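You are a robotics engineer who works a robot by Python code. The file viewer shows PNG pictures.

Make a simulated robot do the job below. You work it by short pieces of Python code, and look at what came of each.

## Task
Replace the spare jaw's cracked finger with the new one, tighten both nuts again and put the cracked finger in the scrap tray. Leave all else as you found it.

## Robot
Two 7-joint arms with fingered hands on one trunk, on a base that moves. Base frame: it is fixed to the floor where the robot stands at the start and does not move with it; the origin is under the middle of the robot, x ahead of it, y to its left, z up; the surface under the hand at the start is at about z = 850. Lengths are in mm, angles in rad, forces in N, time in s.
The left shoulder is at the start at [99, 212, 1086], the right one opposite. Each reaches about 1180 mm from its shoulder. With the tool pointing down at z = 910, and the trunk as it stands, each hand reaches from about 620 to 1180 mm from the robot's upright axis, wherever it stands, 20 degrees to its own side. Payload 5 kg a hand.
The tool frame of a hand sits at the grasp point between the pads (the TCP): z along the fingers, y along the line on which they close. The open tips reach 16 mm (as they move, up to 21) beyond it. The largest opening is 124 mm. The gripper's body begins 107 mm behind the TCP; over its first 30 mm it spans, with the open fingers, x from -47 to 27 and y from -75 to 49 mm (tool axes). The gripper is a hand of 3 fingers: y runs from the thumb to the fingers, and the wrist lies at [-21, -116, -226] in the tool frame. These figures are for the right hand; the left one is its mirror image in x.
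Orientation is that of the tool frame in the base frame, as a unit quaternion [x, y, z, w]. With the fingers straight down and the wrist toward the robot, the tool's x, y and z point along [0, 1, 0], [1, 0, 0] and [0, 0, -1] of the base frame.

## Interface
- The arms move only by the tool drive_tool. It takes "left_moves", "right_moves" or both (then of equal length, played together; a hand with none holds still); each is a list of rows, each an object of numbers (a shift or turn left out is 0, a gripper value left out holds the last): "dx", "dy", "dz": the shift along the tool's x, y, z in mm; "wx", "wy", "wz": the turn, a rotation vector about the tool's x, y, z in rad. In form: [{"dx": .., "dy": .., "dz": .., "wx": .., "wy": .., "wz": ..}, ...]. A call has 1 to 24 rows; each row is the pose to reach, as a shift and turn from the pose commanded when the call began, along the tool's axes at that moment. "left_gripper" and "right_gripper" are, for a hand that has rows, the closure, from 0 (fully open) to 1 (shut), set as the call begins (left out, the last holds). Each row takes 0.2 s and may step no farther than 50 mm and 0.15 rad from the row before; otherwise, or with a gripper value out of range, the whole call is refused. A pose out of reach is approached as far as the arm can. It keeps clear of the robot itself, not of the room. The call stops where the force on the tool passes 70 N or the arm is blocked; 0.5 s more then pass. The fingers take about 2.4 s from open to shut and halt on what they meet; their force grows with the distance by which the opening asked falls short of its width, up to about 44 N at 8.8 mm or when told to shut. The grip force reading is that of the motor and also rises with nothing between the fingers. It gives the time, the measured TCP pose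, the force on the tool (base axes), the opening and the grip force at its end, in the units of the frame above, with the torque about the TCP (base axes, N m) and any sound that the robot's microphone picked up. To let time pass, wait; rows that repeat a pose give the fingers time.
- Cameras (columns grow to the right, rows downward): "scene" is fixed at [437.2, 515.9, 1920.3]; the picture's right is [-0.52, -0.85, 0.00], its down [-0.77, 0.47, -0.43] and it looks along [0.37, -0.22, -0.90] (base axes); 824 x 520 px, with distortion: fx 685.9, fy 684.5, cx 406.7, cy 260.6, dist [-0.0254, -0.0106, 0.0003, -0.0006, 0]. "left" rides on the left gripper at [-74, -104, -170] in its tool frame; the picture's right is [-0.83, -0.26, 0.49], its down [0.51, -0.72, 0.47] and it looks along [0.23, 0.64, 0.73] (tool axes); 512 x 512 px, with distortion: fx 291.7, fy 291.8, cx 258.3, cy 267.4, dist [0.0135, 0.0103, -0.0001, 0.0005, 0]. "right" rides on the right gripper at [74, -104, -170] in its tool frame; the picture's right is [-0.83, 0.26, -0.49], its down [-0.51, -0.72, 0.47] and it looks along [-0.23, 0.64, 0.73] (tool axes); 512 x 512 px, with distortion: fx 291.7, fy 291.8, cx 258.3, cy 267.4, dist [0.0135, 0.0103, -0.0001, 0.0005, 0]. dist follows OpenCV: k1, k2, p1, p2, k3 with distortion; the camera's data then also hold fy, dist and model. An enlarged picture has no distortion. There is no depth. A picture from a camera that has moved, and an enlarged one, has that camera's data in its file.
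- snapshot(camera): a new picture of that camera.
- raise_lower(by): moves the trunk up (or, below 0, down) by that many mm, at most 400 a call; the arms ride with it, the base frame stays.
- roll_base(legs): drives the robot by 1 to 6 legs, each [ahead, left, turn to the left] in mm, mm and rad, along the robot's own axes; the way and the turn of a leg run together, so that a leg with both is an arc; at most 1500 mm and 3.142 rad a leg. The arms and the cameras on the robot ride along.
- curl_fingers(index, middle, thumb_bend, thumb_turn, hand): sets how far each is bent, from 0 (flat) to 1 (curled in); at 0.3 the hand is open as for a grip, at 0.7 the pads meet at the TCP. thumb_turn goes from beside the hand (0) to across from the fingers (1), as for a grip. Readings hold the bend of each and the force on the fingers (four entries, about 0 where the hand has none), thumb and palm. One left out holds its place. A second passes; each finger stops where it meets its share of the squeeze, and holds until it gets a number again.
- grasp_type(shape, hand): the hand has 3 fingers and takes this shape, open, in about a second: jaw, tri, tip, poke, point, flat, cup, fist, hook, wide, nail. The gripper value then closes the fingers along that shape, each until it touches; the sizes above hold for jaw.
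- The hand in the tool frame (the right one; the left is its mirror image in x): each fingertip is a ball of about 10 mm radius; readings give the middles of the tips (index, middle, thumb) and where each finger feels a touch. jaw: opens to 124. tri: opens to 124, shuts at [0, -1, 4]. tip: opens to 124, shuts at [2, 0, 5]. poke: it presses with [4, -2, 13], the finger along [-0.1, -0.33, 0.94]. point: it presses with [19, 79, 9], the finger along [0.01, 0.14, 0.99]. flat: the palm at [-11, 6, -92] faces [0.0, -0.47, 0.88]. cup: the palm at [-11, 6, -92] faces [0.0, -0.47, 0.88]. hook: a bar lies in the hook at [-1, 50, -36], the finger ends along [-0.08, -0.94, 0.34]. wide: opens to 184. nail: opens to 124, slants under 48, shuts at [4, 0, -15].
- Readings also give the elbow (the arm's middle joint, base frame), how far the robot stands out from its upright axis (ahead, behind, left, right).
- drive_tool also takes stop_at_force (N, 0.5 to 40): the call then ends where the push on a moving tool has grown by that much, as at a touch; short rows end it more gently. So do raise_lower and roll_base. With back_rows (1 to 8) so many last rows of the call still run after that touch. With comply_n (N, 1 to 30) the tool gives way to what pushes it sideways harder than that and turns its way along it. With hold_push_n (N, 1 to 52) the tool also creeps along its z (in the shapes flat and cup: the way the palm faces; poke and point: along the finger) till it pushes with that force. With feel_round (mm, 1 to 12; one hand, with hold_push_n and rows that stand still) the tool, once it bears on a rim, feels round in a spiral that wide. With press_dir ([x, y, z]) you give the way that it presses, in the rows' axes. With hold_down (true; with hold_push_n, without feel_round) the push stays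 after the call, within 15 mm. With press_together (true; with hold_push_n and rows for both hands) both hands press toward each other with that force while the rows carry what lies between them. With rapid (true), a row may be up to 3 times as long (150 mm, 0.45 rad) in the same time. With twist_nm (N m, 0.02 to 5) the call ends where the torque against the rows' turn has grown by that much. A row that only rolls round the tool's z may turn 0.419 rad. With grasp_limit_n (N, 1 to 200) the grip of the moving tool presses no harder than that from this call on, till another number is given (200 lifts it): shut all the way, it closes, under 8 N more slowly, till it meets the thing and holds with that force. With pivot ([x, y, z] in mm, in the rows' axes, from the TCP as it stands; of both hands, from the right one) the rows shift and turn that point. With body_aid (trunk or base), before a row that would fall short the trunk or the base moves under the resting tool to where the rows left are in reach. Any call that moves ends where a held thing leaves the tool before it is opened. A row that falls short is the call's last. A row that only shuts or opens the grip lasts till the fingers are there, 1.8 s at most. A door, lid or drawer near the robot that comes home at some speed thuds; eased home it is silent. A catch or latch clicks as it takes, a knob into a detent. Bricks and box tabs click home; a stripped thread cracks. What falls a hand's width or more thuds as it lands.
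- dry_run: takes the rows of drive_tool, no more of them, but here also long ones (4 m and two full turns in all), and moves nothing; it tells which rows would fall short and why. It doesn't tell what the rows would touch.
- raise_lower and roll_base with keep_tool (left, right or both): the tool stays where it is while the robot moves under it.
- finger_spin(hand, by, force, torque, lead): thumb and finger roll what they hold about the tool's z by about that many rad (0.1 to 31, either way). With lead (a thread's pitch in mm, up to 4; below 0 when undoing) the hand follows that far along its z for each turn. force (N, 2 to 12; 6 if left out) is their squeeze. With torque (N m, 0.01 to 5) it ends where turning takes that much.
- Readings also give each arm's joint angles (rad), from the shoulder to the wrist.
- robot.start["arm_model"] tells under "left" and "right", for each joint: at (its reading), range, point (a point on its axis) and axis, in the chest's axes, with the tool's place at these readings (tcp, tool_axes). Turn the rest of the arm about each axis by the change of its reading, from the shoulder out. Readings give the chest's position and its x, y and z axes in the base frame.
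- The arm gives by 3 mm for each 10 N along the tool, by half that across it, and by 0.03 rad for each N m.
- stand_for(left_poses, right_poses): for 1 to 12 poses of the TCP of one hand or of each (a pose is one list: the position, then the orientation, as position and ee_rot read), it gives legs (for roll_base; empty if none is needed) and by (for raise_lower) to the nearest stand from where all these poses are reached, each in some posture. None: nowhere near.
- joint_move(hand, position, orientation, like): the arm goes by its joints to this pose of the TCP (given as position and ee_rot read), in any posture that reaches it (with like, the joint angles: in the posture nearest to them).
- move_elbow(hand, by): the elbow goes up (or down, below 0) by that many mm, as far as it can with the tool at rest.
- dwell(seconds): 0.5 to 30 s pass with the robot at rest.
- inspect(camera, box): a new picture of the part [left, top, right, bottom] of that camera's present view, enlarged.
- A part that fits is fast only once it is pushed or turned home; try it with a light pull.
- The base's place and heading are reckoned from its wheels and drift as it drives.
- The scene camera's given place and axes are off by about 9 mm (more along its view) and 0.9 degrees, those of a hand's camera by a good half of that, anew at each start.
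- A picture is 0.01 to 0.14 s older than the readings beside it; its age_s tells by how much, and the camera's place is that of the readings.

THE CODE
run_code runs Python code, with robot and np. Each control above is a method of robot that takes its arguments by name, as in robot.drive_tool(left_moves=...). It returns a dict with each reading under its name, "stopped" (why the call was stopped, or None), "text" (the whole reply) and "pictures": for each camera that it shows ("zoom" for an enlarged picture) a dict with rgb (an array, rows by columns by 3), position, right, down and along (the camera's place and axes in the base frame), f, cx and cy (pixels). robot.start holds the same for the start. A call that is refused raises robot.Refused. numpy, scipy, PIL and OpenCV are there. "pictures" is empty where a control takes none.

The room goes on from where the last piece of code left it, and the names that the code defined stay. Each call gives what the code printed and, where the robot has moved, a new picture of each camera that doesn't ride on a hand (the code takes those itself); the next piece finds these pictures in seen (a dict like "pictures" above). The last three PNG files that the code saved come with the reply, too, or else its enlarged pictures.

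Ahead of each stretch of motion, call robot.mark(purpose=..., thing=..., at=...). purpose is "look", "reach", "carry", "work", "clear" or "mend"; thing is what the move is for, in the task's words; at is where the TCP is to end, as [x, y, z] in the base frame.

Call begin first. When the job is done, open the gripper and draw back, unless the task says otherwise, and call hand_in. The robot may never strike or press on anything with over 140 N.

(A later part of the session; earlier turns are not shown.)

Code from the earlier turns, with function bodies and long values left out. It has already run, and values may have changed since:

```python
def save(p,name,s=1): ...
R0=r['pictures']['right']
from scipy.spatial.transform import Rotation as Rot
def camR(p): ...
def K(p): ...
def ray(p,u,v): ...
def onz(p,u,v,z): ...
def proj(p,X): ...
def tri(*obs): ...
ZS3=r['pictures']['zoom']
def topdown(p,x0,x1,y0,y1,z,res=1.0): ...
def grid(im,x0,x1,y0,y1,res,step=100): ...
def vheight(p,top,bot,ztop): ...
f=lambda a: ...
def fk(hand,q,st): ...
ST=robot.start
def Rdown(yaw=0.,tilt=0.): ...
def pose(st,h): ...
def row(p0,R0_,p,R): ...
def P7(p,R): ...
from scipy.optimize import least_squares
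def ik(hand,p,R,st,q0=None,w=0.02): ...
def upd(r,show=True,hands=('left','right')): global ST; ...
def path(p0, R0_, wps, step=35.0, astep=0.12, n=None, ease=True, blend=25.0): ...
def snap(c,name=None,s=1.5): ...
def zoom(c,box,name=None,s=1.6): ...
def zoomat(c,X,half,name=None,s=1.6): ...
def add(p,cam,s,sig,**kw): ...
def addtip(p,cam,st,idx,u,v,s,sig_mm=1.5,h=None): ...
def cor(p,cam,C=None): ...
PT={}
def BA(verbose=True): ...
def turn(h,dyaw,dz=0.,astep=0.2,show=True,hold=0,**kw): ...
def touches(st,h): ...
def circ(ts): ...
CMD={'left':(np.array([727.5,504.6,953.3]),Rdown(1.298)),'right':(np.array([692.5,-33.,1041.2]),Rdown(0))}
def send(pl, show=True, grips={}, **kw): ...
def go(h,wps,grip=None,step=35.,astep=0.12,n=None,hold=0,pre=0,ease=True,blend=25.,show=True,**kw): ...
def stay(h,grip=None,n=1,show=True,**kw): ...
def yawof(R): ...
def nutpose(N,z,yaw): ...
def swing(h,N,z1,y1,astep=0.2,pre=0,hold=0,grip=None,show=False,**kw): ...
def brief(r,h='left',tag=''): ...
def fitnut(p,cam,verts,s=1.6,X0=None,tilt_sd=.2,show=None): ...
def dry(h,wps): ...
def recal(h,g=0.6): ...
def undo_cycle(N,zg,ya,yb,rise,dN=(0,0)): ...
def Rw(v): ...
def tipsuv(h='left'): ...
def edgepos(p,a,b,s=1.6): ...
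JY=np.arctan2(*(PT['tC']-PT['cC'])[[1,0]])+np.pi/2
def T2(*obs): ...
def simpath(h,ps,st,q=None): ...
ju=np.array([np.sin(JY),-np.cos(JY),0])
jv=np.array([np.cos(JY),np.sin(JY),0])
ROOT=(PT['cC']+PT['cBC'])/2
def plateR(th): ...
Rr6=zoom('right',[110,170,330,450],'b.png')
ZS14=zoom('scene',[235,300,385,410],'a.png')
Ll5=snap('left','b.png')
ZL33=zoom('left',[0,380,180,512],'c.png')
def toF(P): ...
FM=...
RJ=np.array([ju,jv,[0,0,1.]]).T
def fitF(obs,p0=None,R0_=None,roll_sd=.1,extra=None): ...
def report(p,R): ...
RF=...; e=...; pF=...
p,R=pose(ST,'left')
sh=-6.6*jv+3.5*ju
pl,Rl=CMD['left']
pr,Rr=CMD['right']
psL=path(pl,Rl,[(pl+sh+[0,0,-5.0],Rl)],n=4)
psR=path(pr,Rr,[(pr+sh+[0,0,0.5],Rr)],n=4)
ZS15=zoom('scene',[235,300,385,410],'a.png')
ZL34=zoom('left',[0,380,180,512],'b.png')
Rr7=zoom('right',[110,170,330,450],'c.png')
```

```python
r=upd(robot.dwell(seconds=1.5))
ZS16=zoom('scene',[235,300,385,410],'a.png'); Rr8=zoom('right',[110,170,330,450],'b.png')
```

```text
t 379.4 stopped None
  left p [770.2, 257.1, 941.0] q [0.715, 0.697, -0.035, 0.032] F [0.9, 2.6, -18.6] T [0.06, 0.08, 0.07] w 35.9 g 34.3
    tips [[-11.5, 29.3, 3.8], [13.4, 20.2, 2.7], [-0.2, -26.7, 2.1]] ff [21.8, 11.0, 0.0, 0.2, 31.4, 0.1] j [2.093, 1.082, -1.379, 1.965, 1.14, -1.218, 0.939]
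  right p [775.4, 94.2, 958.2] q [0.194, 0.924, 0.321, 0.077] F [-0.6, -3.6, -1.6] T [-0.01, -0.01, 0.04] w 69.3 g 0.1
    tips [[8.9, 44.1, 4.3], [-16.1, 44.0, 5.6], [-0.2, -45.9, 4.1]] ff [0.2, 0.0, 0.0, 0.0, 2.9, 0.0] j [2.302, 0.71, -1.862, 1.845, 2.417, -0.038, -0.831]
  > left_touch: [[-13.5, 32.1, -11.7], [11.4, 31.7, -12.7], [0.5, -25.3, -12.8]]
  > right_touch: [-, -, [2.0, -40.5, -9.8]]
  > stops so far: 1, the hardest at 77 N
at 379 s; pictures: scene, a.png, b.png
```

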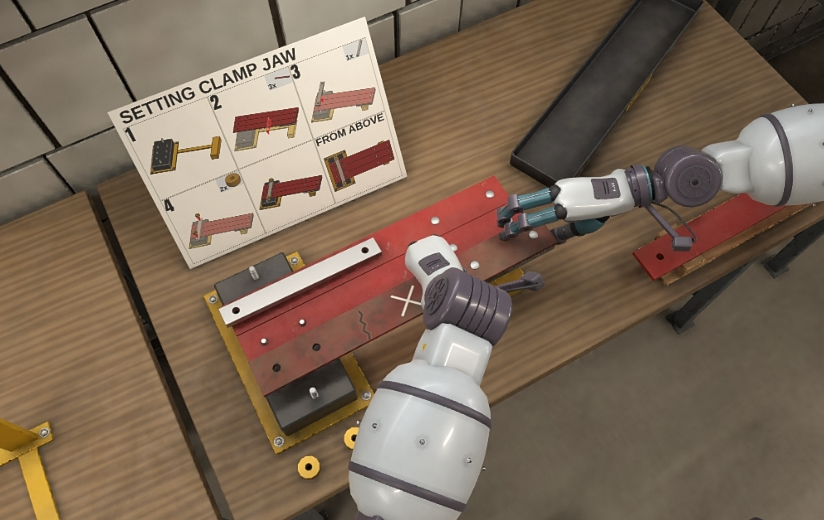

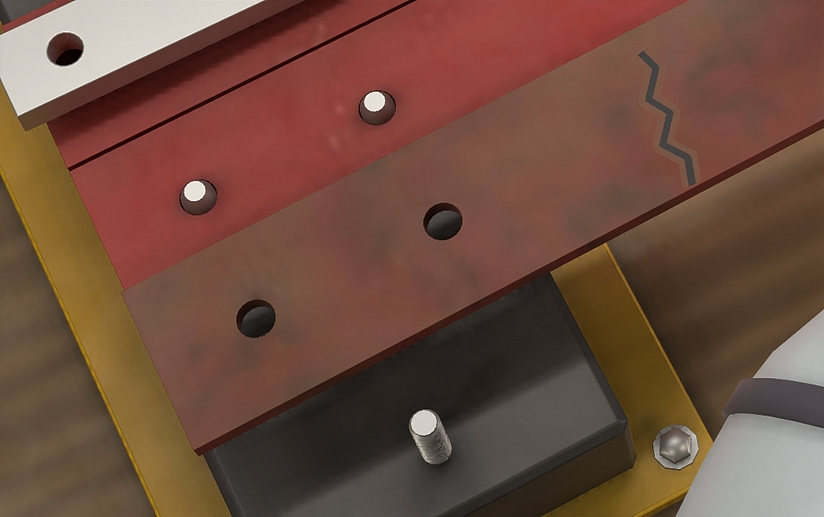

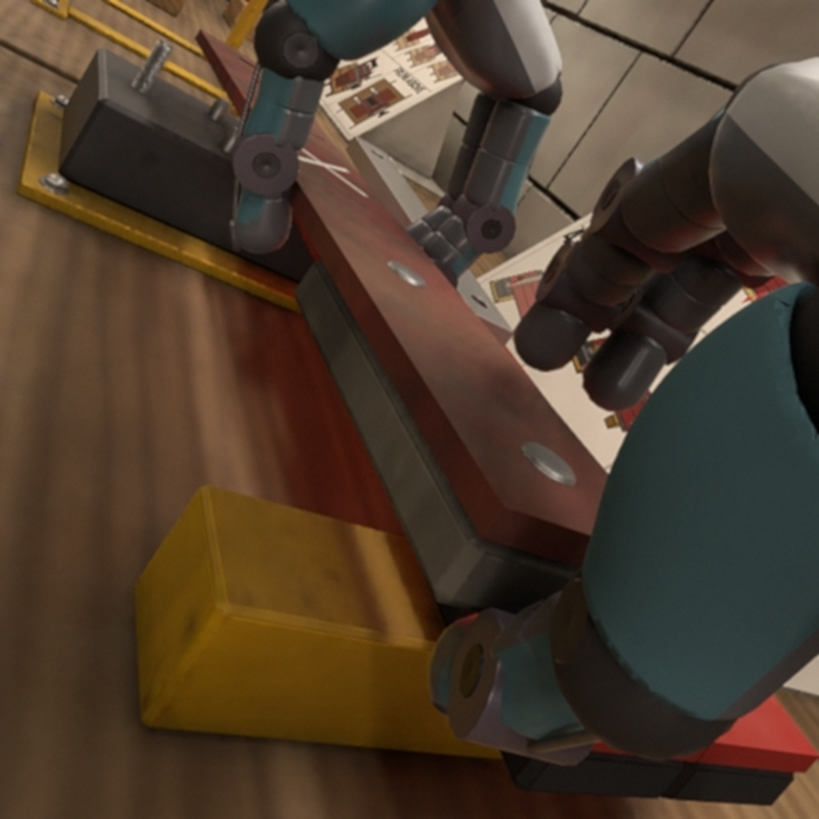

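```python
pF,RF,e=fitF([(ZS15,'scene',1,dict(h1=(254.5,317.5),h2=(441.5,220),rn=(194,449),rf=(121,291),crk0=(641,52),crk1=(690,184))),(ZL34,'left',1.6,dict(crk0=(403,69),crk1=(334,398))),(Rr7,'right',1.6,dict(r1=(407,274),r2=(548,465),tn=(502,506),rn=(198,32)))])
print(e.round(1)); report(pF,RF)
off=RJ.T@(pF+RF@FM['h1']-ROOT-RJ@FM['h1']); print(off)
sh=-off[1]*jv-off[0]*ju*0.6
pl,Rl=CMD['left']; pr,Rr=CMD['right']
dzl=-(off[2]-14)*(505-308)/(505-34)
psL=path(pl,Rl,[(pl+sh+[0,0,dzl],plateR(0.0)@Rl)],n=4); psR=path(pr,Rr,[(pr+sh+[0,0,0.5],Rr)],n=4)
print(sh,dzl)
r=send({'left':psL+psL[-1:]*2,'right':psR+psR[-1:]*2})
ZS15=zoom('scene',[235,300,385,410],'a.png'); Rr7=zoom('right',[110,170,330,450],'c.png')
```

```text
[ 0.1  0.4 -0.2  0.6  0.1  0.6 -0.5 -0.1 -0.9  0.4  0.2  0.2  0.6 -0.1  3.1 -1.6 -0.2 -0.3 -0.3 -1.5 -0.2 -0.6  0.9 -2.5  0.1]
rot (roll,pitch,yaw) [ 0.02 -0.03  0.  ]
h1 [783.37 533.8  951.69] offset along,lat,z [-0.06 -0.57 34.06]
h2 [781.05 469.04 953.71] offset along,lat,z [-0.1  -0.52 36.09]
tn [737.51  62.17 965.79] offset along,lat,z [-0.26 -0.24 48.17]
[-0.06 -0.57 34.06]
[ 0.56 -0.06  0.  ] -8.392066623211463
t 380.7 stopped None
  left p [771.3, 257.0, 934.7] q [0.715, 0.697, -0.037, 0.033] F [0.0, 2.3, -17.9] T [-0.07, 0.08, 0.05] w 35.9 g 33.8
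    tips [[-11.5, 29.3, 3.8], [12.7, 21.2, 2.4], [-0.2, -26.7, 2.1]] ff [20.3, 12.9, 0.0, 0.1, 31.3, 0.0] j [2.08, 1.082, -1.381, 1.963, 1.131, -1.206, 0.941]
  right p [776.6, 93.5, 961.1] q [0.194, 0.924, 0.321, 0.077] F [0.5, -3.7, -2.3] T [-0.02, -0.03, 0.03] w 69.3 g 0.0
    tips [[8.9, 44.1, 4.3], [-16.1, 44.0, 5.6], [-0.2, -45.9, 4.1]] ff [0.0, 0.1, 0.0, 0.1, 3.1, 0.0] j [2.3, 0.709, -1.861, 1.843, 2.416, -0.038, -0.831]
  > left_touch: [[-12.8, 32.4, -11.2], [12.4, 33.5, -12.6], [0.9, -25.3, -14.0]]
  > right_touch: [-, -, [2.1, -41.3, -10.8]]
  > left joints allow a turn about the tool's z of: [3.665, -2.269]
  > right joints allow a turn about the tool's z of: [0.698, -2.967]
  > stops so far: 1, the hardest at 77 N
at 381 s; pictures: scene, a.png, c.png
```

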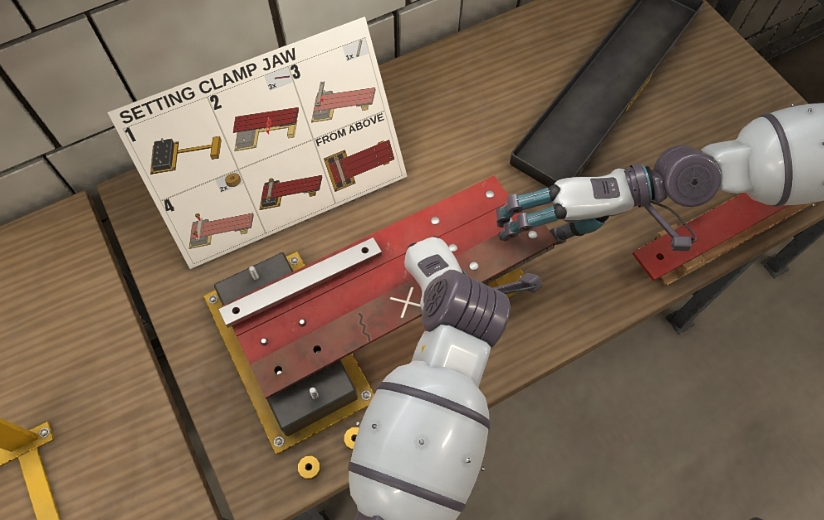

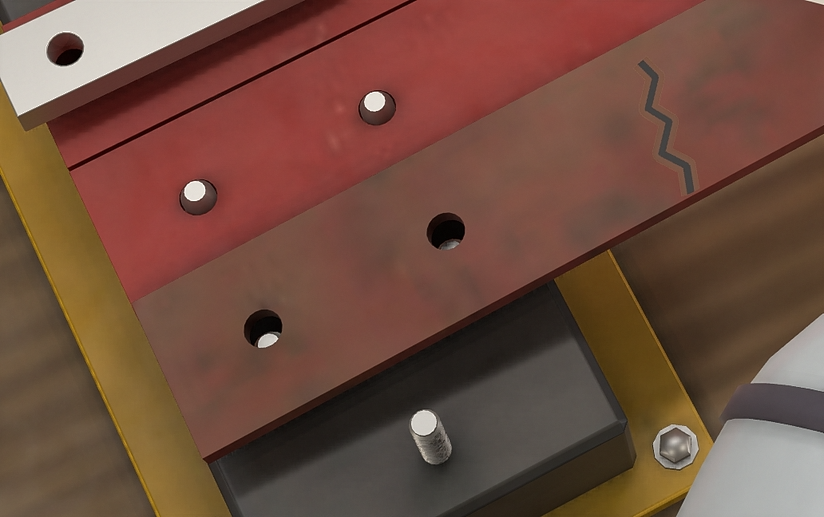

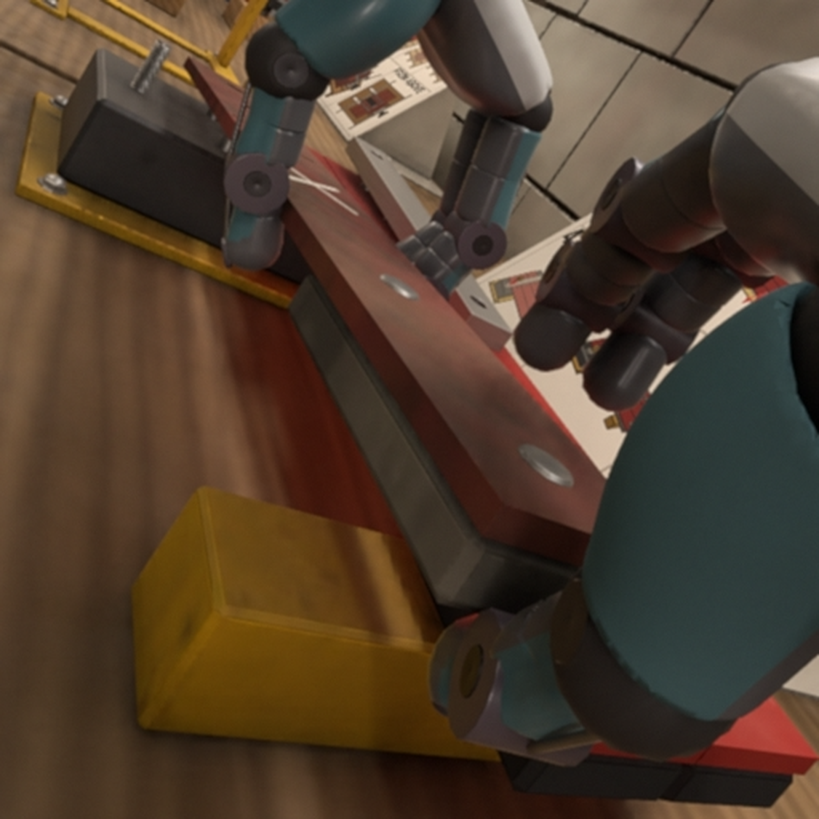

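```python
pF,RF,e=fitF([(ZS15,'scene',1,dict(h1=(263,328.5),h2=(446,231),rn=(204,458),rf=(133,303),crk0=(641,62),crk1=(690,193))),(Rr7,'right',1.6,dict(r1=(400,287),r2=(546,465),tn=(500,507),rn=(185,58)))])
print(e.round(1)); report(pF,RF)
pl,Rl=CMD['left']; pr,Rr=CMD['right']
psL=path(pl,Rl,[(pl+[0,0.5,-1.5],plateR(0.025)@Rl)],n=5); psR=path(pr,Rr,[(pr+[0,1.5,9],Rr)],n=5)
r=send({'left':psL+psL[-1:]*2,'right':psR+psR[-1:]*2},stop_at_force=14)
ZS15=zoom('scene',[235,300,385,410],'a.png'); Rr7=zoom('right',[110,170,330,450],'c.png')
```

```text
[ 0.3  0.2 -0.   0.3  0.5  0.7 -0.4 -0.4 -0.4  0.1  0.4  0.1 -0.1  0.4 -0.1 -0.2  0.2 -0.1  0.9  0.1  0.1]
rot (roll,pitch,yaw) [ 0.04 -0.07 -0.  ]
h1 [785.29 533.01 933.5 ] offset along,lat,z [ 0.66  1.38 15.88]
h2 [782.77 468.39 938.11] offset along,lat,z [ 0.5   1.22 20.49]
tn [737.97  62.42 965.96] offset along,lat,z [-0.53  0.21 48.34]
t 382.6 stopped None
  left p [770.0, 257.8, 932.8] q [0.714, 0.697, -0.045, 0.042] F [0.9, 4.6, -14.4] T [-0.04, 0.17, 0.21] w 35.2 g 34.4
    tips [[-10.9, 28.5, 3.7], [12.5, 20.1, 1.6], [-0.4, -21.8, 0.1]] ff [20.0, 11.5, 0.1, 0.0, 28.9, 0.1] j [2.07, 1.091, -1.374, 1.963, 1.141, -1.185, 0.942]
  right p [774.5, 94.7, 966.5] q [0.194, 0.923, 0.323, 0.077] F [-1.1, -2.9, -3.0] T [0.03, -0.06, -0.02] w 69.3 g 0.1
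    tips [[8.9, 44.1, 4.3], [-16.1, 44.0, 5.6], [0.5, -45.3, 4.1]] ff [0.0, 0.0, 0.0, 0.0, 4.0, 0.0] j [2.314, 0.709, -1.864, 1.848, 2.417, -0.037, -0.819]
  > left_touch: [[-12.3, 31.8, -13.1], [12.0, 33.0, -13.6], [-1.3, -24.8, -20.4]]
  > right_touch: [-, -, [2.0, -40.8, -10.5]]
  > left joints allow a turn about the tool's z of: [3.665, -2.269]
  > right joints allow a turn about the tool's z of: [0.698, -2.967]
  > stops so far: 1, the hardest at 77 N
at 383 s; pictures: scene, a.png, c.png
```

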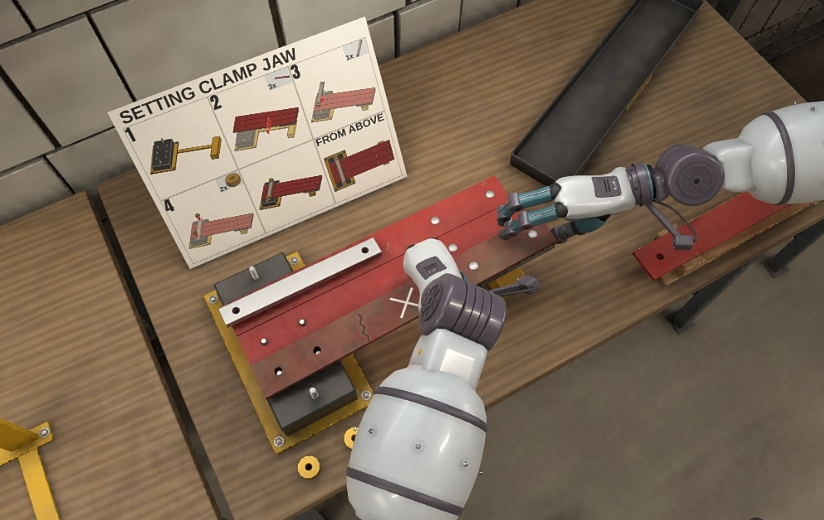

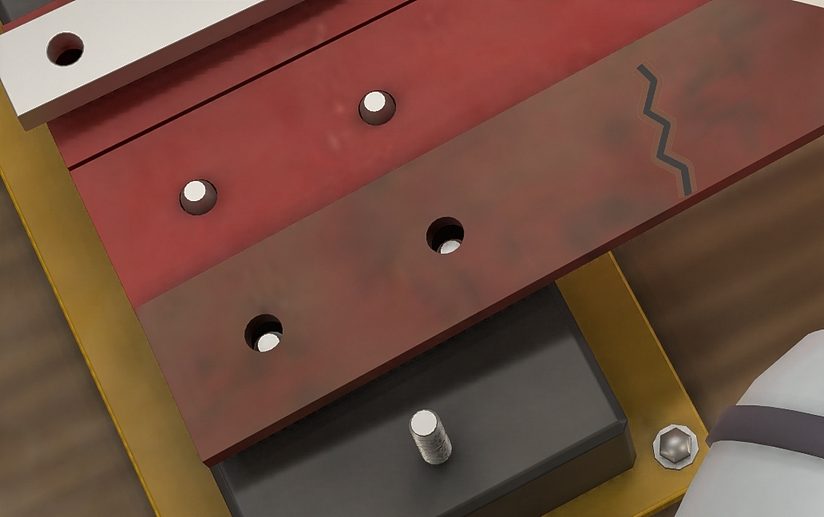

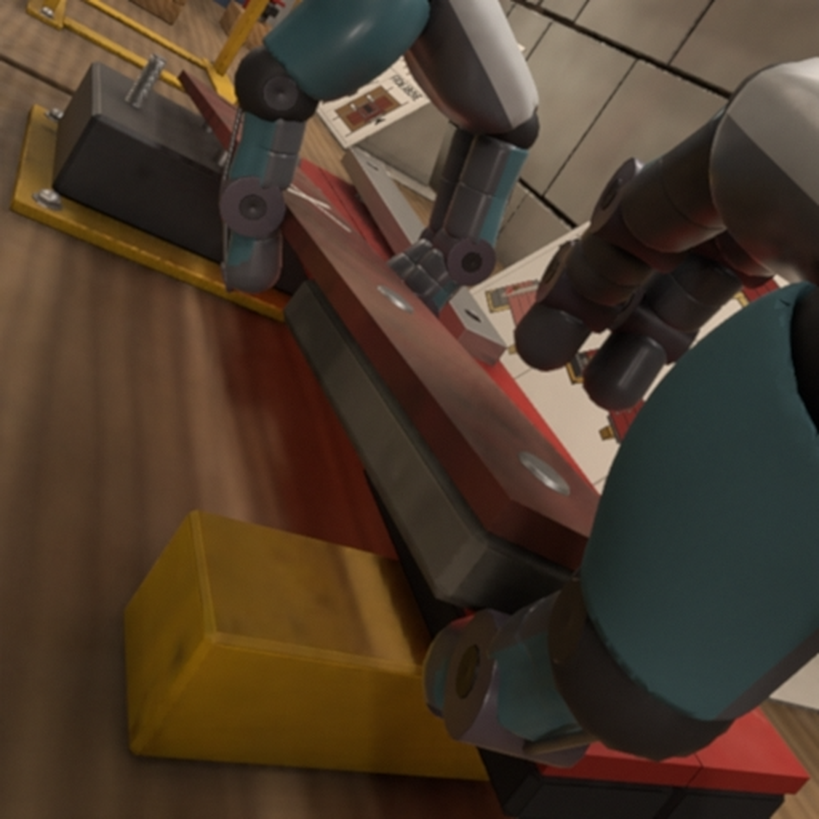

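```python
pF,RF,e=fitF([(ZS15,'scene',1,dict(h1=(264,332.5),h2=(445,235.5),rn=(203,462),rf=(136,308),crk0=(640,66),crk1=(688,195))),(Rr7,'right',1.6,dict(r1=(395,299),r2=(545,473),tn=(510,498),rn=(181,72)))])
print(e.round(1)); report(pF,RF)
for k in('rn','rf'): print(k,RJ.T@(pF+RF@(FM[k]+[0,0,-7])-ROOT))
```

```text
[-0.   0.1  0.1 -0.1  0.1 -0.  -0.2  0.1 -0.1  0.3  0.3 -0.6  0.1  0.2 -0.2 -0.4 -0.   0.2  0.   0.  -0.2]
rot (roll,pitch,yaw) [-0.07 -0.09 -0.01]
h1 [784.93 533.58 931.31] offset along,lat,z [ 0.1   1.   13.69]
h2 [782.23 469.07 937.18] offset along,lat,z [-0.17  0.65 19.56]
tn [736.38  64.15 976.18] offset along,lat,z [-2.19 -1.45 58.56]
rn [  0.53 -28.19   5.71]
rf [ 1.2  29.56  1.68]
at 383 s; pictures: none, as the robot has not moved
```

```python
pl,Rl=CMD['left']; pr,Rr=CMD['right']
psL=path(pl,Rl,[(pl-0.8*jv,Rw(0.05*ju)@Rl)],n=4); psR=path(pr,Rr,[(pr+1.5*jv+[0,-1,2],Rr)],n=4)
r=send({'left':psL+psL[-1:]*2,'right':psR+psR[-1:]*2},stop_at_force=14)
ZS15=zoom('scene',[235,300,385,410],'a.png'); Rr7=zoom('right',[110,170,330,450],'c.png')
```

```text
t 384.3 stopped None
  left p [768.8, 258.2, 931.3] q [0.715, 0.696, -0.03, 0.06] F [3.9, 2.7, -17.0] T [-0.12, 0.11, 0.24] w 35.8 g 34.1
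    tips [[-11.5, 27.7, 3.9], [12.5, 20.1, 1.6], [-0.7, -22.8, 1.6]] ff [22.0, 13.1, 0.0, 0.1, 30.2, 0.0] j [2.053, 1.11, -1.368, 1.993, 1.091, -1.15, 0.969]
  right p [777.3, 93.6, 969.9] q [0.196, 0.923, 0.322, 0.077] F [-1.4, -3.1, -2.2] T [0.07, -0.03, -0.07] w 71.9 g 0.2
    tips [[8.9, 44.1, 4.3], [-16.1, 44.0, 5.6], [-1.5, -46.3, 4.1]] ff [0.0, 0.0, 0.1, 0.0, 3.2, 0.1] j [2.323, 0.707, -1.868, 1.843, 2.419, -0.04, -0.813]
  > left_touch: [[-13.0, 31.6, -13.0], [13.4, 32.7, -12.3], [-1.0, -24.8, -20.5]]
  > right_touch: [-, -, [0.4, -40.2, -8.2]]
  > left joints allow a turn about the tool's z of: [3.665, -2.269]
  > right joints allow a turn about the tool's z of: [0.698, -2.967]
  > stops so far: 1, the hardest at 77 N
at 384 s; pictures: scene, a.png, c.png
```

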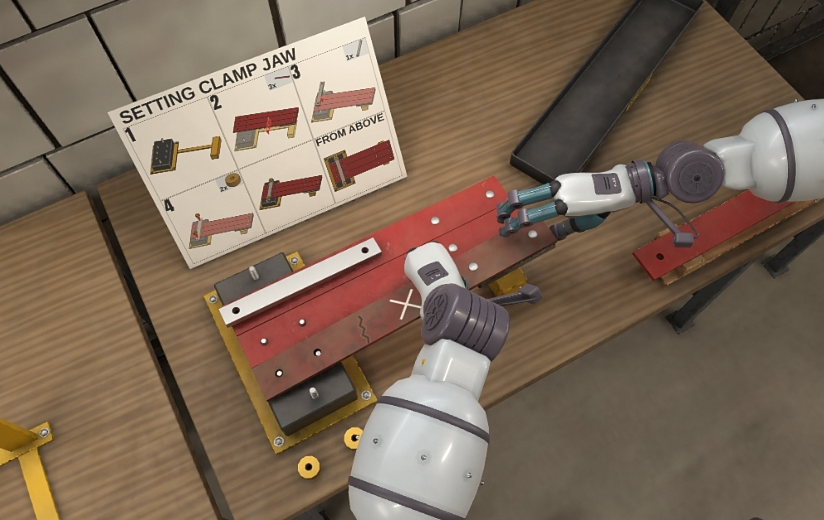

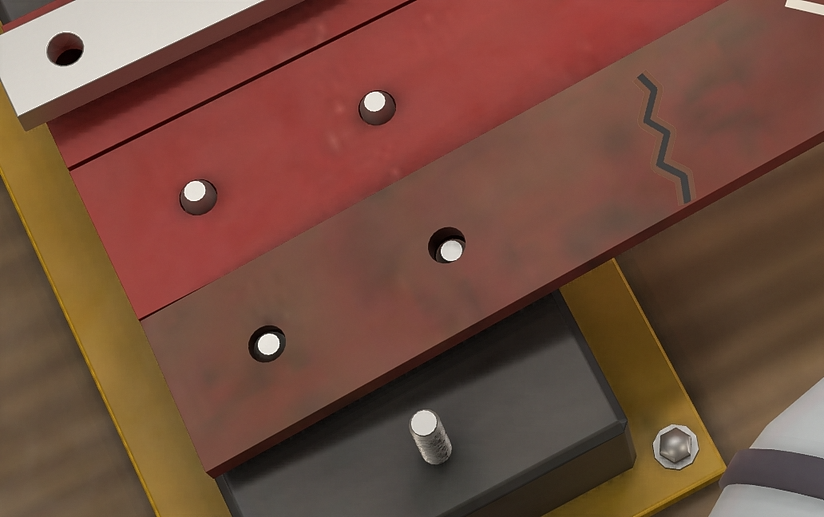

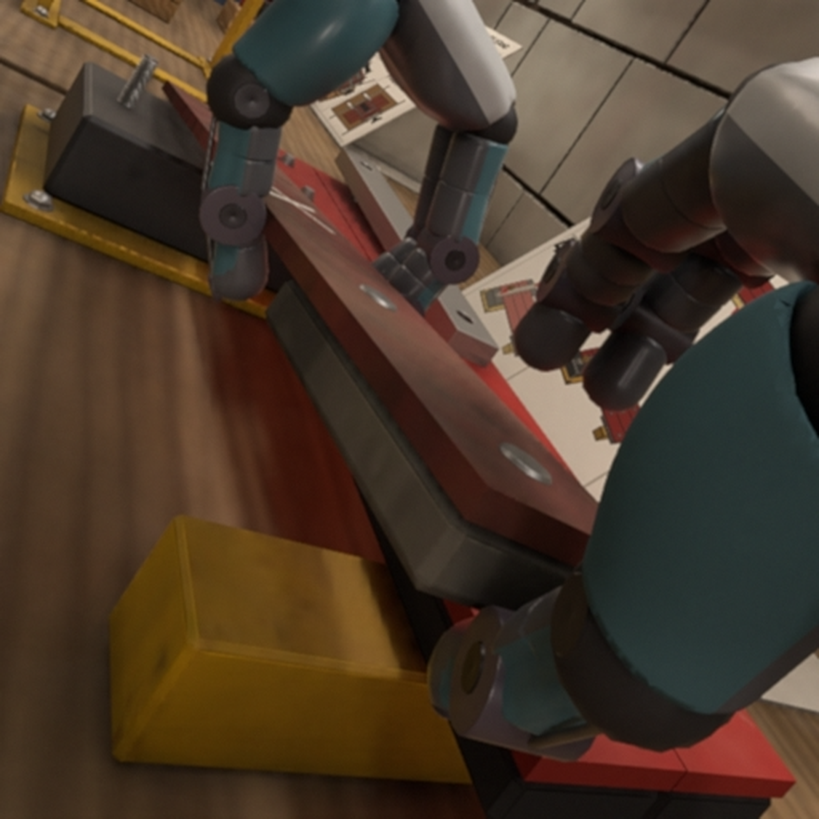

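```python
pl,Rl=CMD['left']; pr,Rr=CMD['right']
psR=path(pr,Rr,[(pr+[-1.5,4,1.5],Rr)],n=3); psL=[(pl+1.0*jv+[0,0,0.5],Rl)]*3
r=send({'left':psL+psL[-1:],'right':psR+psR[-1:]},stop_at_force=14)
if not r['stopped']:
    r=send({'left':[CMD['left']]*5,'right':[CMD['right']]*5},grips={'left':0.42})
ZS15=zoom('scene',[235,300,385,410],'a.png'); Rr7=zoom('right',[110,170,330,450],'c.png'); Ll6=snap('left','b.png')
```

```text
t 385.6 stopped None
  left p [770.4, 258.0, 932.2] q [0.715, 0.696, -0.03, 0.06] F [-0.9, 4.8, -15.7] T [-0.15, 0.03, 0.21] w 35.8 g 34.5
    tips [[-11.7, 26.6, 4.0], [12.5, 20.1, 1.6], [1.0, -22.2, 0.8]] ff [20.9, 12.3, 0.1, 0.1, 31.9, 0.0] j [2.054, 1.11, -1.368, 1.993, 1.093, -1.15, 0.969]
  right p [776.5, 96.4, 972.0] q [0.195, 0.923, 0.322, 0.078] F [-0.4, -4.9, -2.8] T [0.0, -0.03, 0.06] w 69.7 g 0.2
    tips [[8.9, 44.1, 4.3], [-16.1, 44.0, 5.6], [-1.1, -47.5, 3.5]] ff [0.0, 0.0, 0.0, 0.0, 5.4, 0.0] j [2.33, 0.702, -1.873, 1.843, 2.417, -0.038, -0.808]
  > left_touch: [[-12.5, 31.5, -13.1], [14.3, 31.5, -11.8], [-0.5, -26.8, -20.1]]
  > right_touch: [-, -, [0.4, -42.1, -9.9]]
  > left joints allow a turn about the tool's z of: [3.665, -2.269]
  > right joints allow a turn about the tool's z of: [0.698, -2.967]
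  > stops so far: 1, the hardest at 77 N
t 388.2 stopped None
  left p [769.3, 255.4, 934.3] q [0.718, 0.693, -0.025, 0.06] F [0.3, -0.5, 1.8] T [0.03, -0.07, 0.02] w 72.4 g 0.0
    tips [[-11.8, 45.9, 5.4], [11.9, 45.5, 4.4], [-0.3, -46.8, 4.0]] ff [0.0, 1.8, 0.0, 0.0, 0.0, 0.0] j [2.053, 1.108, -1.367, 1.995, 1.089, -1.15, 0.963]
  right p [776.5, 96.2, 968.0] q [0.194, 0.922, 0.325, 0.079] F [0.5, -8.4, -12.3] T [0.27, -0.18, 0.13] w 69.8 g 0.0
    tips [[8.9, 44.1, 4.3], [-16.1, 44.0, 5.6], [-0.7, -46.1, 3.7]] ff [0.0, 0.0, 0.0, 0.0, 14.5, 0.0] j [2.309, 0.705, -1.859, 1.843, 2.412, -0.038, -0.817]
  > left_touch: [-, [18.2, 44.2, 15.6], -]
  > right_touch: [-, -, [0.9, -42.8, -7.6]]
  > left joints allow a turn about the tool's z of: [3.665, -2.269]
  > right joints allow a turn about the tool's z of: [0.698, -2.967]
  > stops so far: 1, the hardest at 77 N
at 388 s; pictures: scene, a.png, c.png, b.png
```

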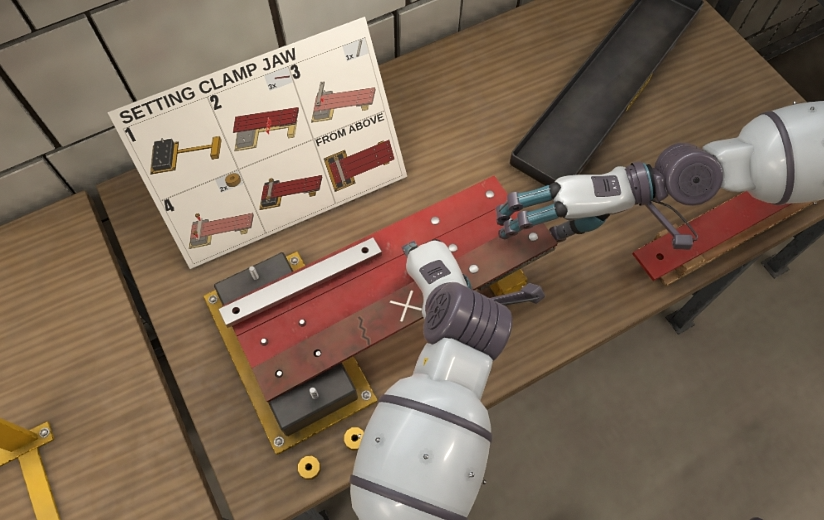

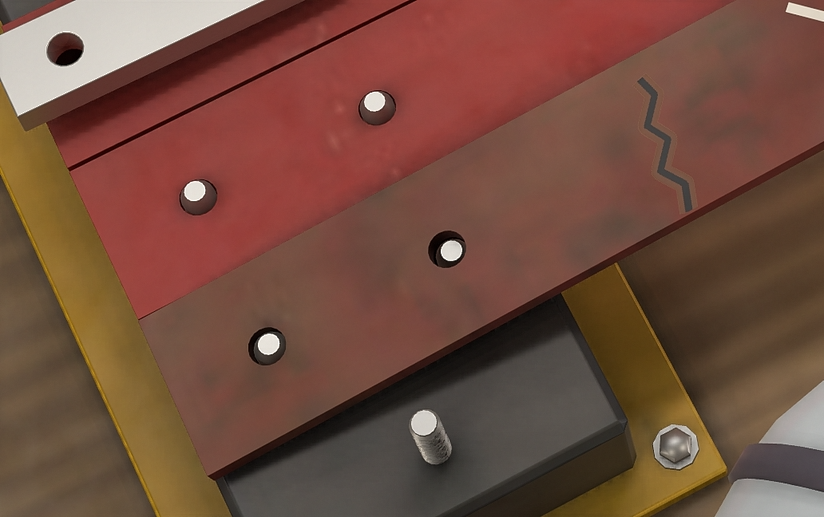

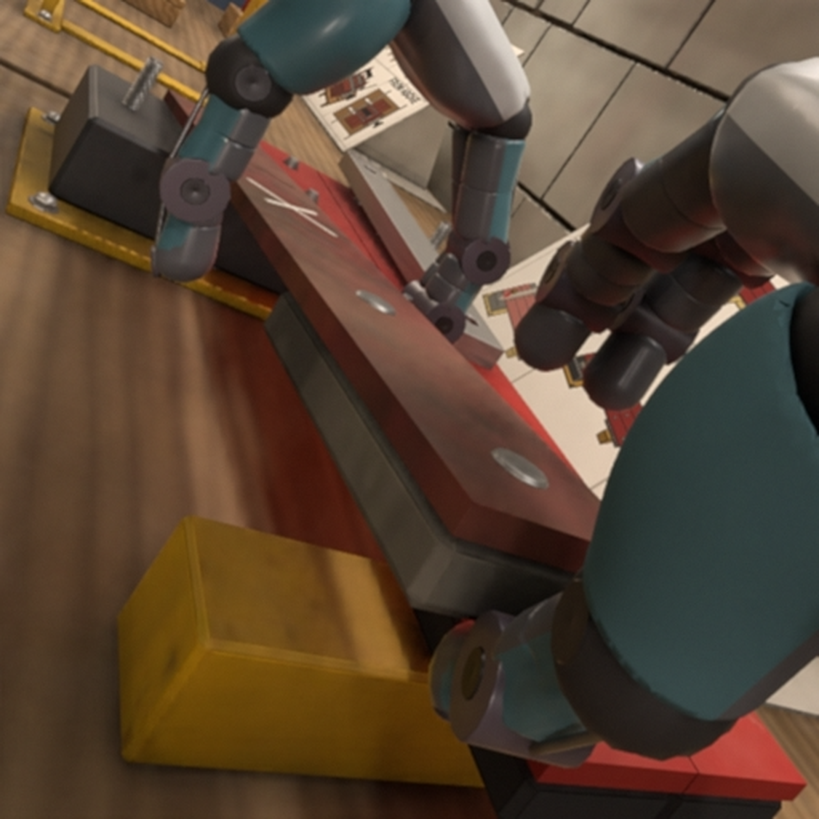

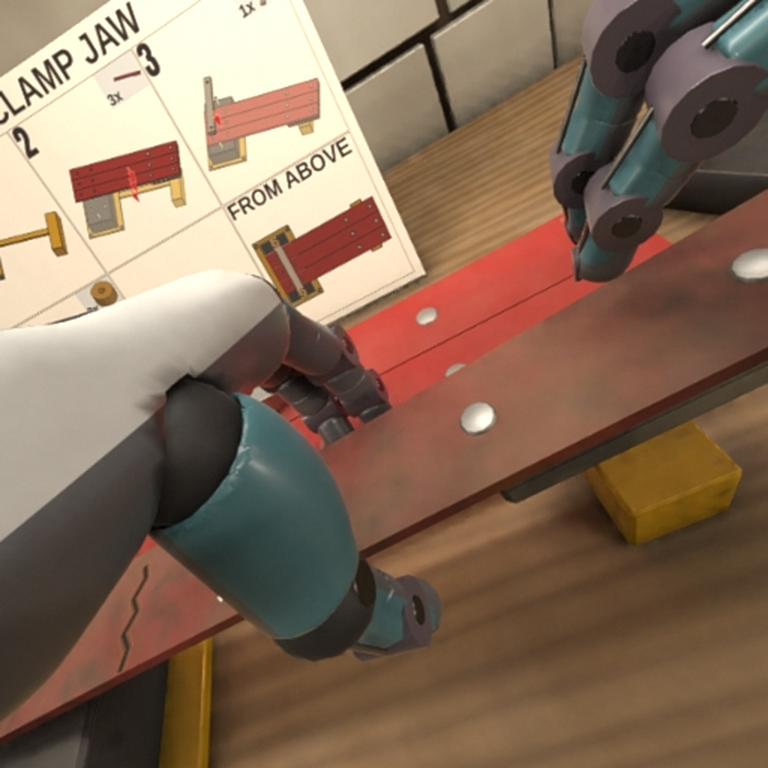

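```python
pF,RF,e=fitF([(ZS15,'scene',1,dict(h1=(267,346),h2=(447,249),rn=(209,477),rf=(138,320),crk0=(640,80),crk1=(688,211))),(Rr7,'right',1.6,dict(r1=(376,302),r2=(520,468),tn=(478,505))),(Ll6,'left',1.5,dict(r1=(478,418),crk0=(146,566),crk1=(121,671)))])
print(e.round(1)); report(pF,RF)
RFT=RJ.T@Rdown(JY)   # tool axes in finger frame
SG=322.
PG=pF+RF@np.array([SG,-3,-15.5]); RLG=RF@RFT; print(PG)
robot.mark(purpose='reach',thing='cracked finger',at=[float(x) for x in PG])
CMD['left']=(CMD['left'][0]+[0,0,0.5],CMD['left'][1])
r=go('left',[(PG,RLG)],n=4,stop_at_force=8)
r=stay('left',grip=1.0,n=4,grasp_limit_n=28); print(r['right_ft_force'])
p,R=pose(ST,'left'); print('TCP in finger',RF.T@(p-pF))
```

```text
[-0.2 -0.2 -0.3 -0.4 -0.2 -0.5 -0.2 -0.3 -0.5 -0.7  0.2 -1.1  0.7  0.4  0.7  0.3  0.1 -0.4  0.3  0.7 -0.1  1.7  0.5  1.4  0. ]
rot (roll,pitch,yaw) [ 0.01 -0.11 -0.01]
h1 [783.91 534.8  922.47] offset along,lat,z [-1.09 -0.06  4.85]
h2 [781.03 470.41 929.41] offset along,lat,z [-1.46 -0.59 11.79]
tn [733.97  66.08 972.95] offset along,lat,z [-4.04 -3.93 55.33]
[768.14 246.8  937.94]
t 390.2 stopped None
  left p [767.7, 246.3, 937.3] q [0.719, 0.693, -0.037, 0.042] F [0.0, -0.6, 0.6] T [0.02, 0.01, 0.0] w 72.0 g 0.0
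    tips [[-11.8, 45.9, 5.4], [11.9, 45.5, 4.4], [-0.3, -46.8, 4.0]] ff [0.1, 0.0, 0.0, 0.0, 0.0, 0.0] j [2.066, 1.077, -1.361, 1.976, 1.126, -1.201, 0.951]
  > right_touch: [-, -, [2.7, -40.9, -8.0]]
  > left joints allow a turn about the tool's z of: [3.665, -2.269]
  > stops so far: 1, the hardest at 77 N
t 392.7 stopped None
  left p [767.7, 246.2, 935.2] q [0.719, 0.693, -0.036, 0.043] F [-2.0, 0.2, -0.3] T [-0.08, -0.16, 0.04] w 34.7 g 27.7
    tips [[-12.0, 27.5, 4.8], [13.4, 20.1, 3.2], [0.6, -26.9, 2.7]] ff [15.1, 11.9, 0.0, 0.0, 29.1, 0.0] j [2.063, 1.079, -1.363, 1.979, 1.119, -1.196, 0.955]
  > left_touch: [[-13.7, 31.2, -11.5], [12.0, 31.3, -11.6], [0.8, -26.0, -13.0]]
  > right_touch: [-, -, [1.7, -40.4, -9.3]]
  > left joints allow a turn about the tool's z of: [3.665, -2.269]
  > stops so far: 1, the hardest at 77 N
[0.9, -8.9, -8.6]
TCP in finger [322.32  -3.44 -18.29]
at 393 s; pictures: scene
```

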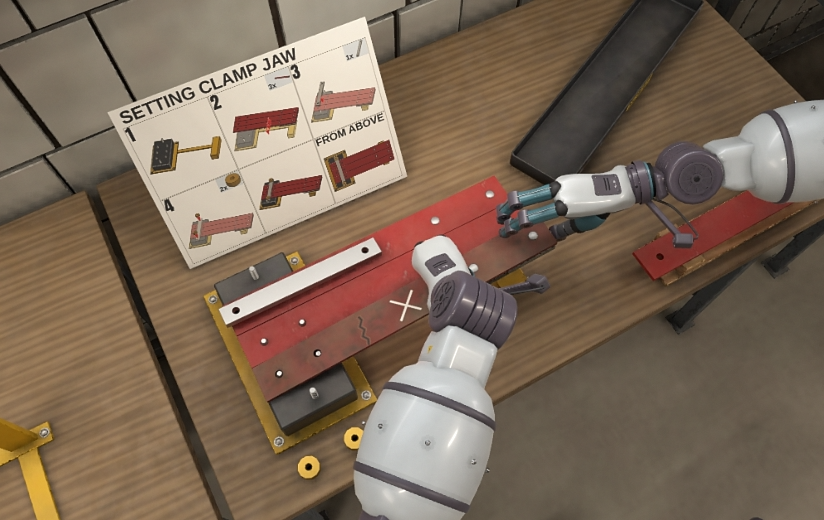

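```python
robot.mark(purpose='carry',thing='cracked finger',at=[975,-280,900])
pl,Rl=CMD['left']; pr,Rr=CMD['right']
psL=path(pl,Rl,[(pl+[0,0,17],plateR(-0.05)@Rl)],n=6); psR=path(pr,Rr,[(pr+[0,-9,-5],Rr)],n=6)
r=send({'left':psL+psL[-1:]*3,'right':psR+psR[-1:]*3})
ZS15=zoom('scene',[235,300,385,410],'a.png'); Rr7=zoom('right',[110,170,330,450],'c.png')
```

```text
t 394.6 stopped None
  left p [768.7, 248.0, 946.4] q [0.719, 0.694, -0.02, 0.021] F [0.2, -0.7, -20.2] T [-0.01, 0.1, 0.0] w 34.1 g 28.1
    tips [[-11.9, 28.0, 4.0], [13.4, 20.1, 3.2], [0.6, -26.9, 2.7]] ff [17.1, 13.8, 0.0, 0.1, 29.7, 0.0] j [2.101, 1.059, -1.381, 1.977, 1.114, -1.251, 0.946]
  right p [776.9, 88.9, 967.2] q [0.195, 0.924, 0.321, 0.078] F [0.5, -1.0, -0.8] T [-0.02, 0.0, 0.0] w 68.3 g 0.1
    tips [[8.9, 44.1, 4.3], [-16.1, 44.0, 5.6], [-0.3, -45.7, 3.5]] ff [0.0, 0.0, 0.1, 0.1, 0.0, 0.0] j [2.309, 0.717, -1.859, 1.847, 2.405, -0.047, -0.813]
  > left_touch: [[-14.4, 31.4, -10.4], [12.2, 32.2, -11.5], [-1.0, -26.5, -12.7]]
  > left joints allow a turn about the tool's z of: [3.665, -2.269]
  > right joints allow a turn about the tool's z of: [0.698, -2.967]
  > stops so far: 1, the hardest at 77 N
at 395 s; pictures: scene, a.png, c.png
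```

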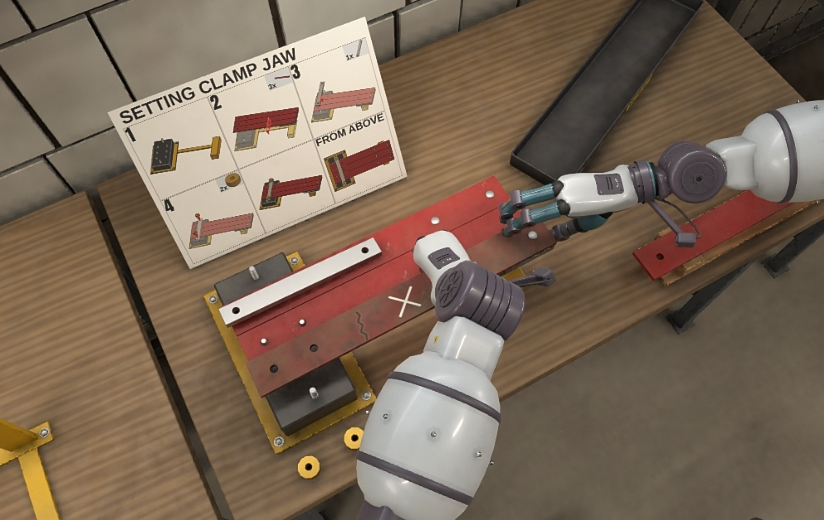

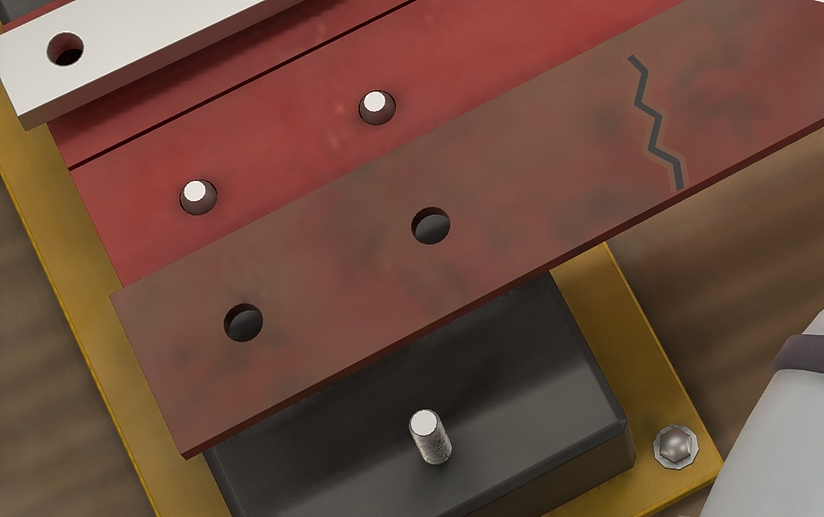

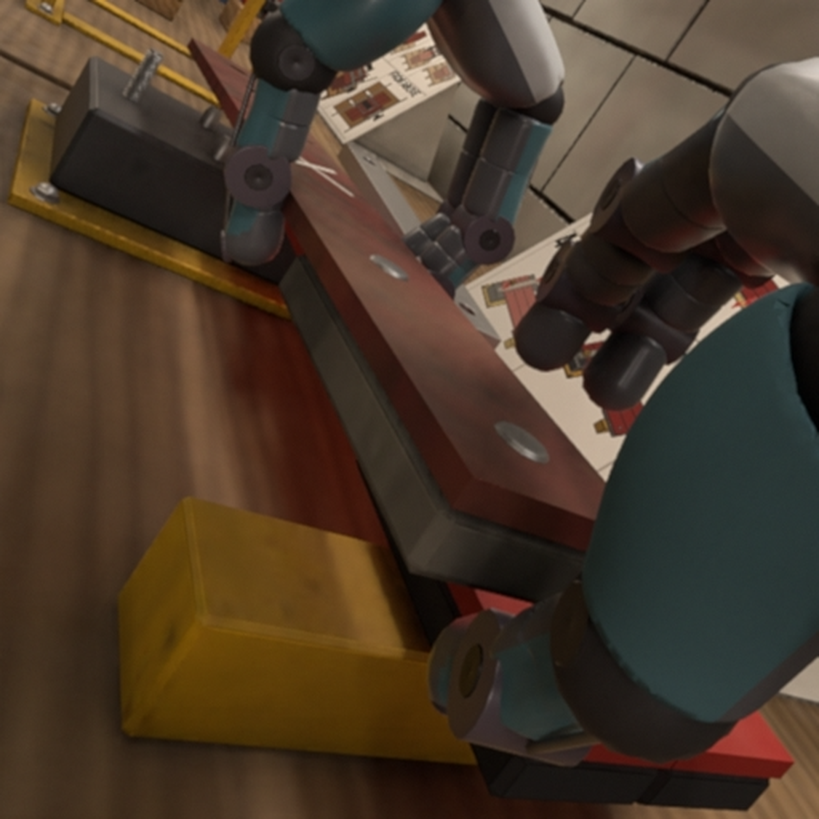

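```python
ZS17=zoom('scene',[495,0,715,200],'a.png'); ZS18=zoom('scene',[600,0,730,80],'b.png')
def shifted(st,dx,dy,dyaw=0.):
    s=dict(st); Rz=Rw([0,0,dyaw]); s['chest position']=Rz@np.array(st['chest position'])+[dx,dy,0]; s['chest axes']=(Rz@np.array(st['chest axes']).T).T; return s
NW=(PT['nw1']+PT['nw2'])/2; nu=PT['nh2']-PT['nh1']; nu[2]=0; nu/=np.linalg.norm(nu); print(NW,nu,NW+322*nu)
for dx,dy in[(0,0),(0,-150),(0,-250),(0,-320),(40,-250)]:
    s=shifted(ST,dx,dy); print(dx,dy)
    for p,yaw in[([1005,-340,900],0.36),([1005,-340,970],0.36),(NW+322*nu+[0,0,-18],-0.036),(NW+322*nu+[0,0,90],-0.036)]:
        print('  ',*ik('left',np.array(p,float),Rdown(yaw),s,np.array([2.2,0.3,-1.5,1.5,1,-1.3,1.2])))
```

```text
[648.93 -70.01 896.81] [-0.03 -1.    0.  ] [ 638.14 -391.83  896.81]
0 0
   [ 2.16 -0.39 -1.57  0.45  0.92 -1.18  1.32] 29.1 0.167 [ 523.   -3. 1116.]
   [ 2.25 -0.39 -1.57  0.45  1.   -1.23  1.28] 29.4 0.172 [ 522.   -3. 1155.]
   [ 2.16 -0.21 -1.59  1.51  0.92 -1.62  1.68] 0.0 0.0 [ 554.   76. 1114.]
   [ 2.3  -0.22 -1.5   1.49  1.05 -1.68  1.62] 0.0 0.0 [ 550.   75. 1184.]
0 -150
   [ 2.17 -0.2  -1.56  0.6   0.96 -1.33  1.23] 0.0 0.0 [ 556.  -69. 1122.]
   [ 2.25 -0.22 -1.52  0.57  1.   -1.39  1.18] 0.0 0.0 [ 553.  -75. 1159.]
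   [ 2.15  0.1  -1.59  1.86  0.91 -1.66  1.71] 0.0 0.0 [ 574.   74. 1111.]
   [ 2.3   0.1  -1.5   1.85  1.07 -1.7   1.66] 0.0 0.0 [ 570.   74. 1185.]
0 -250
   [ 2.17  0.05 -1.56  0.91  0.95 -1.37  1.28] 0.0 0.0 [ 574.  -49. 1122.]
   [ 2.25  0.04 -1.53  0.89  0.99 -1.42  1.23] 0.0 0.0 [ 573.  -53. 1159.]
   [ 2.15  0.31 -1.59  2.05  0.9  -1.64  1.68] 0.0 0.0 [ 561.   75. 1109.]
   [ 2.3   0.31 -1.49  2.03  1.09 -1.69  1.64] 0.0 0.0 [ 557.   75. 1183.]
0 -320
   [ 2.17  0.19 -1.56  1.04  0.95 -1.36  1.27] 0.0 0.0 [ 571.  -52. 1122.]
   [ 2.24  0.18 -1.53  1.02  1.   -1.42  1.23] 0.0 0.0 [ 570.  -56. 1157.]
   [ 2.14  0.47 -1.58  2.15  0.89 -1.61  1.64] 0.0 0.0 [ 537.   77. 1108.]
   [ 2.29  0.47 -1.48  2.13  1.09 -1.66  1.59] 0.0 0.0 [ 534.   75. 1179.]
40 -250
   [ 2.17  0.12 -1.57  1.11  0.94 -1.44  1.38] 0.0 0.0 [ 614.  -14. 1123.]
   [ 2.25  0.12 -1.53  1.09  0.99 -1.49  1.34] 0.0 0.0 [ 612.  -17. 1160.]
   [ 2.14  0.3  -1.59  2.13  0.9  -1.7   1.75] 0.0 0.0 [ 602.   70. 1108.]
   [ 2.31  0.3  -1.49  2.11  1.11 -1.73  1.72] 0.0 0.0 [ 597.   70. 1188.]
at 395 s; pictures: a.png, b.png
```

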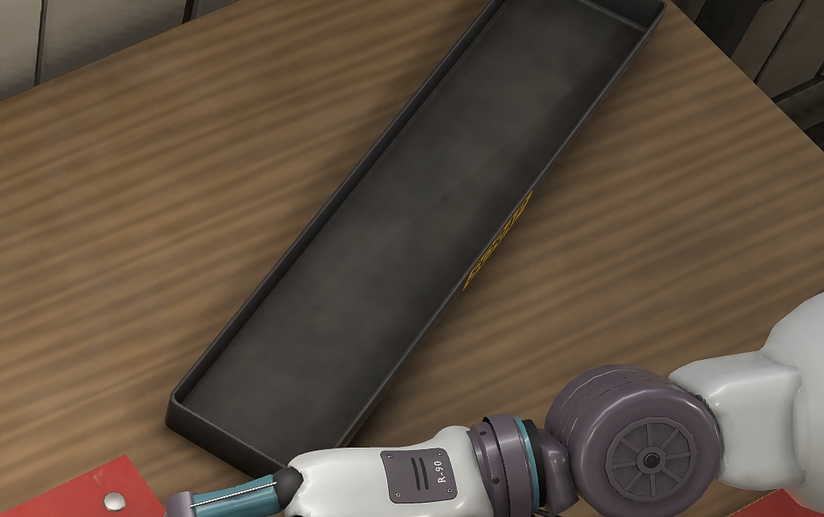

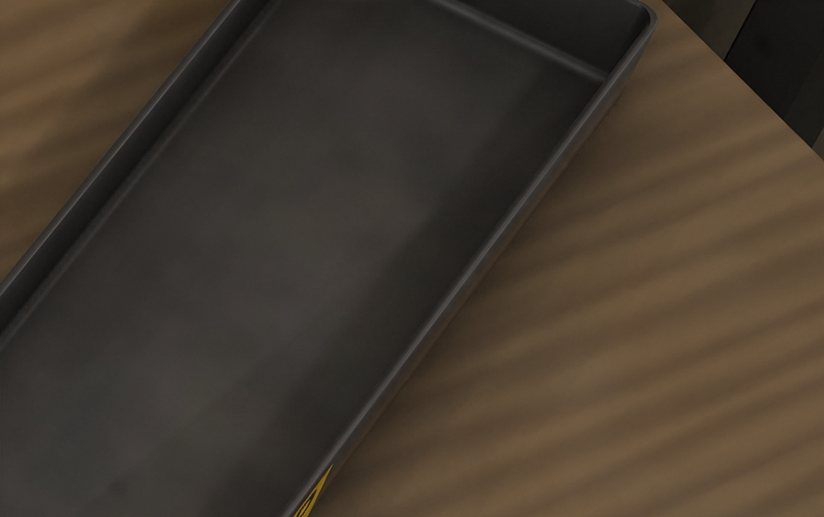

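```python
q17=cor(ZS17,'scene'); q18=cor(ZS18,'scene'); q3=cor(ZS3,'scene')
B_=onz(q17,166,425,850.5); o,w=ray(q17,171,399); t=((B_[:2]-o[:2])@w[:2])/(w[:2]@w[:2]); print('rim',o+t*w,B_)
print(T2((ZS17,'scene',1,172,398),(R0,'right',1.5,372,337)), T2((ZS3,'scene',1.3,499,405),(R0,'right',1.5,364,436)))
ZRIM=882.
for q,u,v in[(q17,173,398),(q3,499/1.3,404/1.3),(q18,652,12),(q17,497,2),(q18,233,2),(q18,300,500)]: print(onz(q,u,v,ZRIM))
```

```text
rim [952.32 -13.75 883.43] [951.61 -14.44 850.5 ]
(array([954.78, -17.19, 879.76]), [0.4, 0.4]) (array([851.85, -62.43, 859.62]), [6.9, 6.9])
[953.   -16.21 882.  ]
[848.83 -57.22 882.  ]
[1066.8  -580.57  882.  ]
[1137.49 -463.67  882.  ]
[1141.9  -462.66  882.  ]
[ 964.55 -345.36  882.  ]
at 395 s; pictures: none, as the robot has not moved
```

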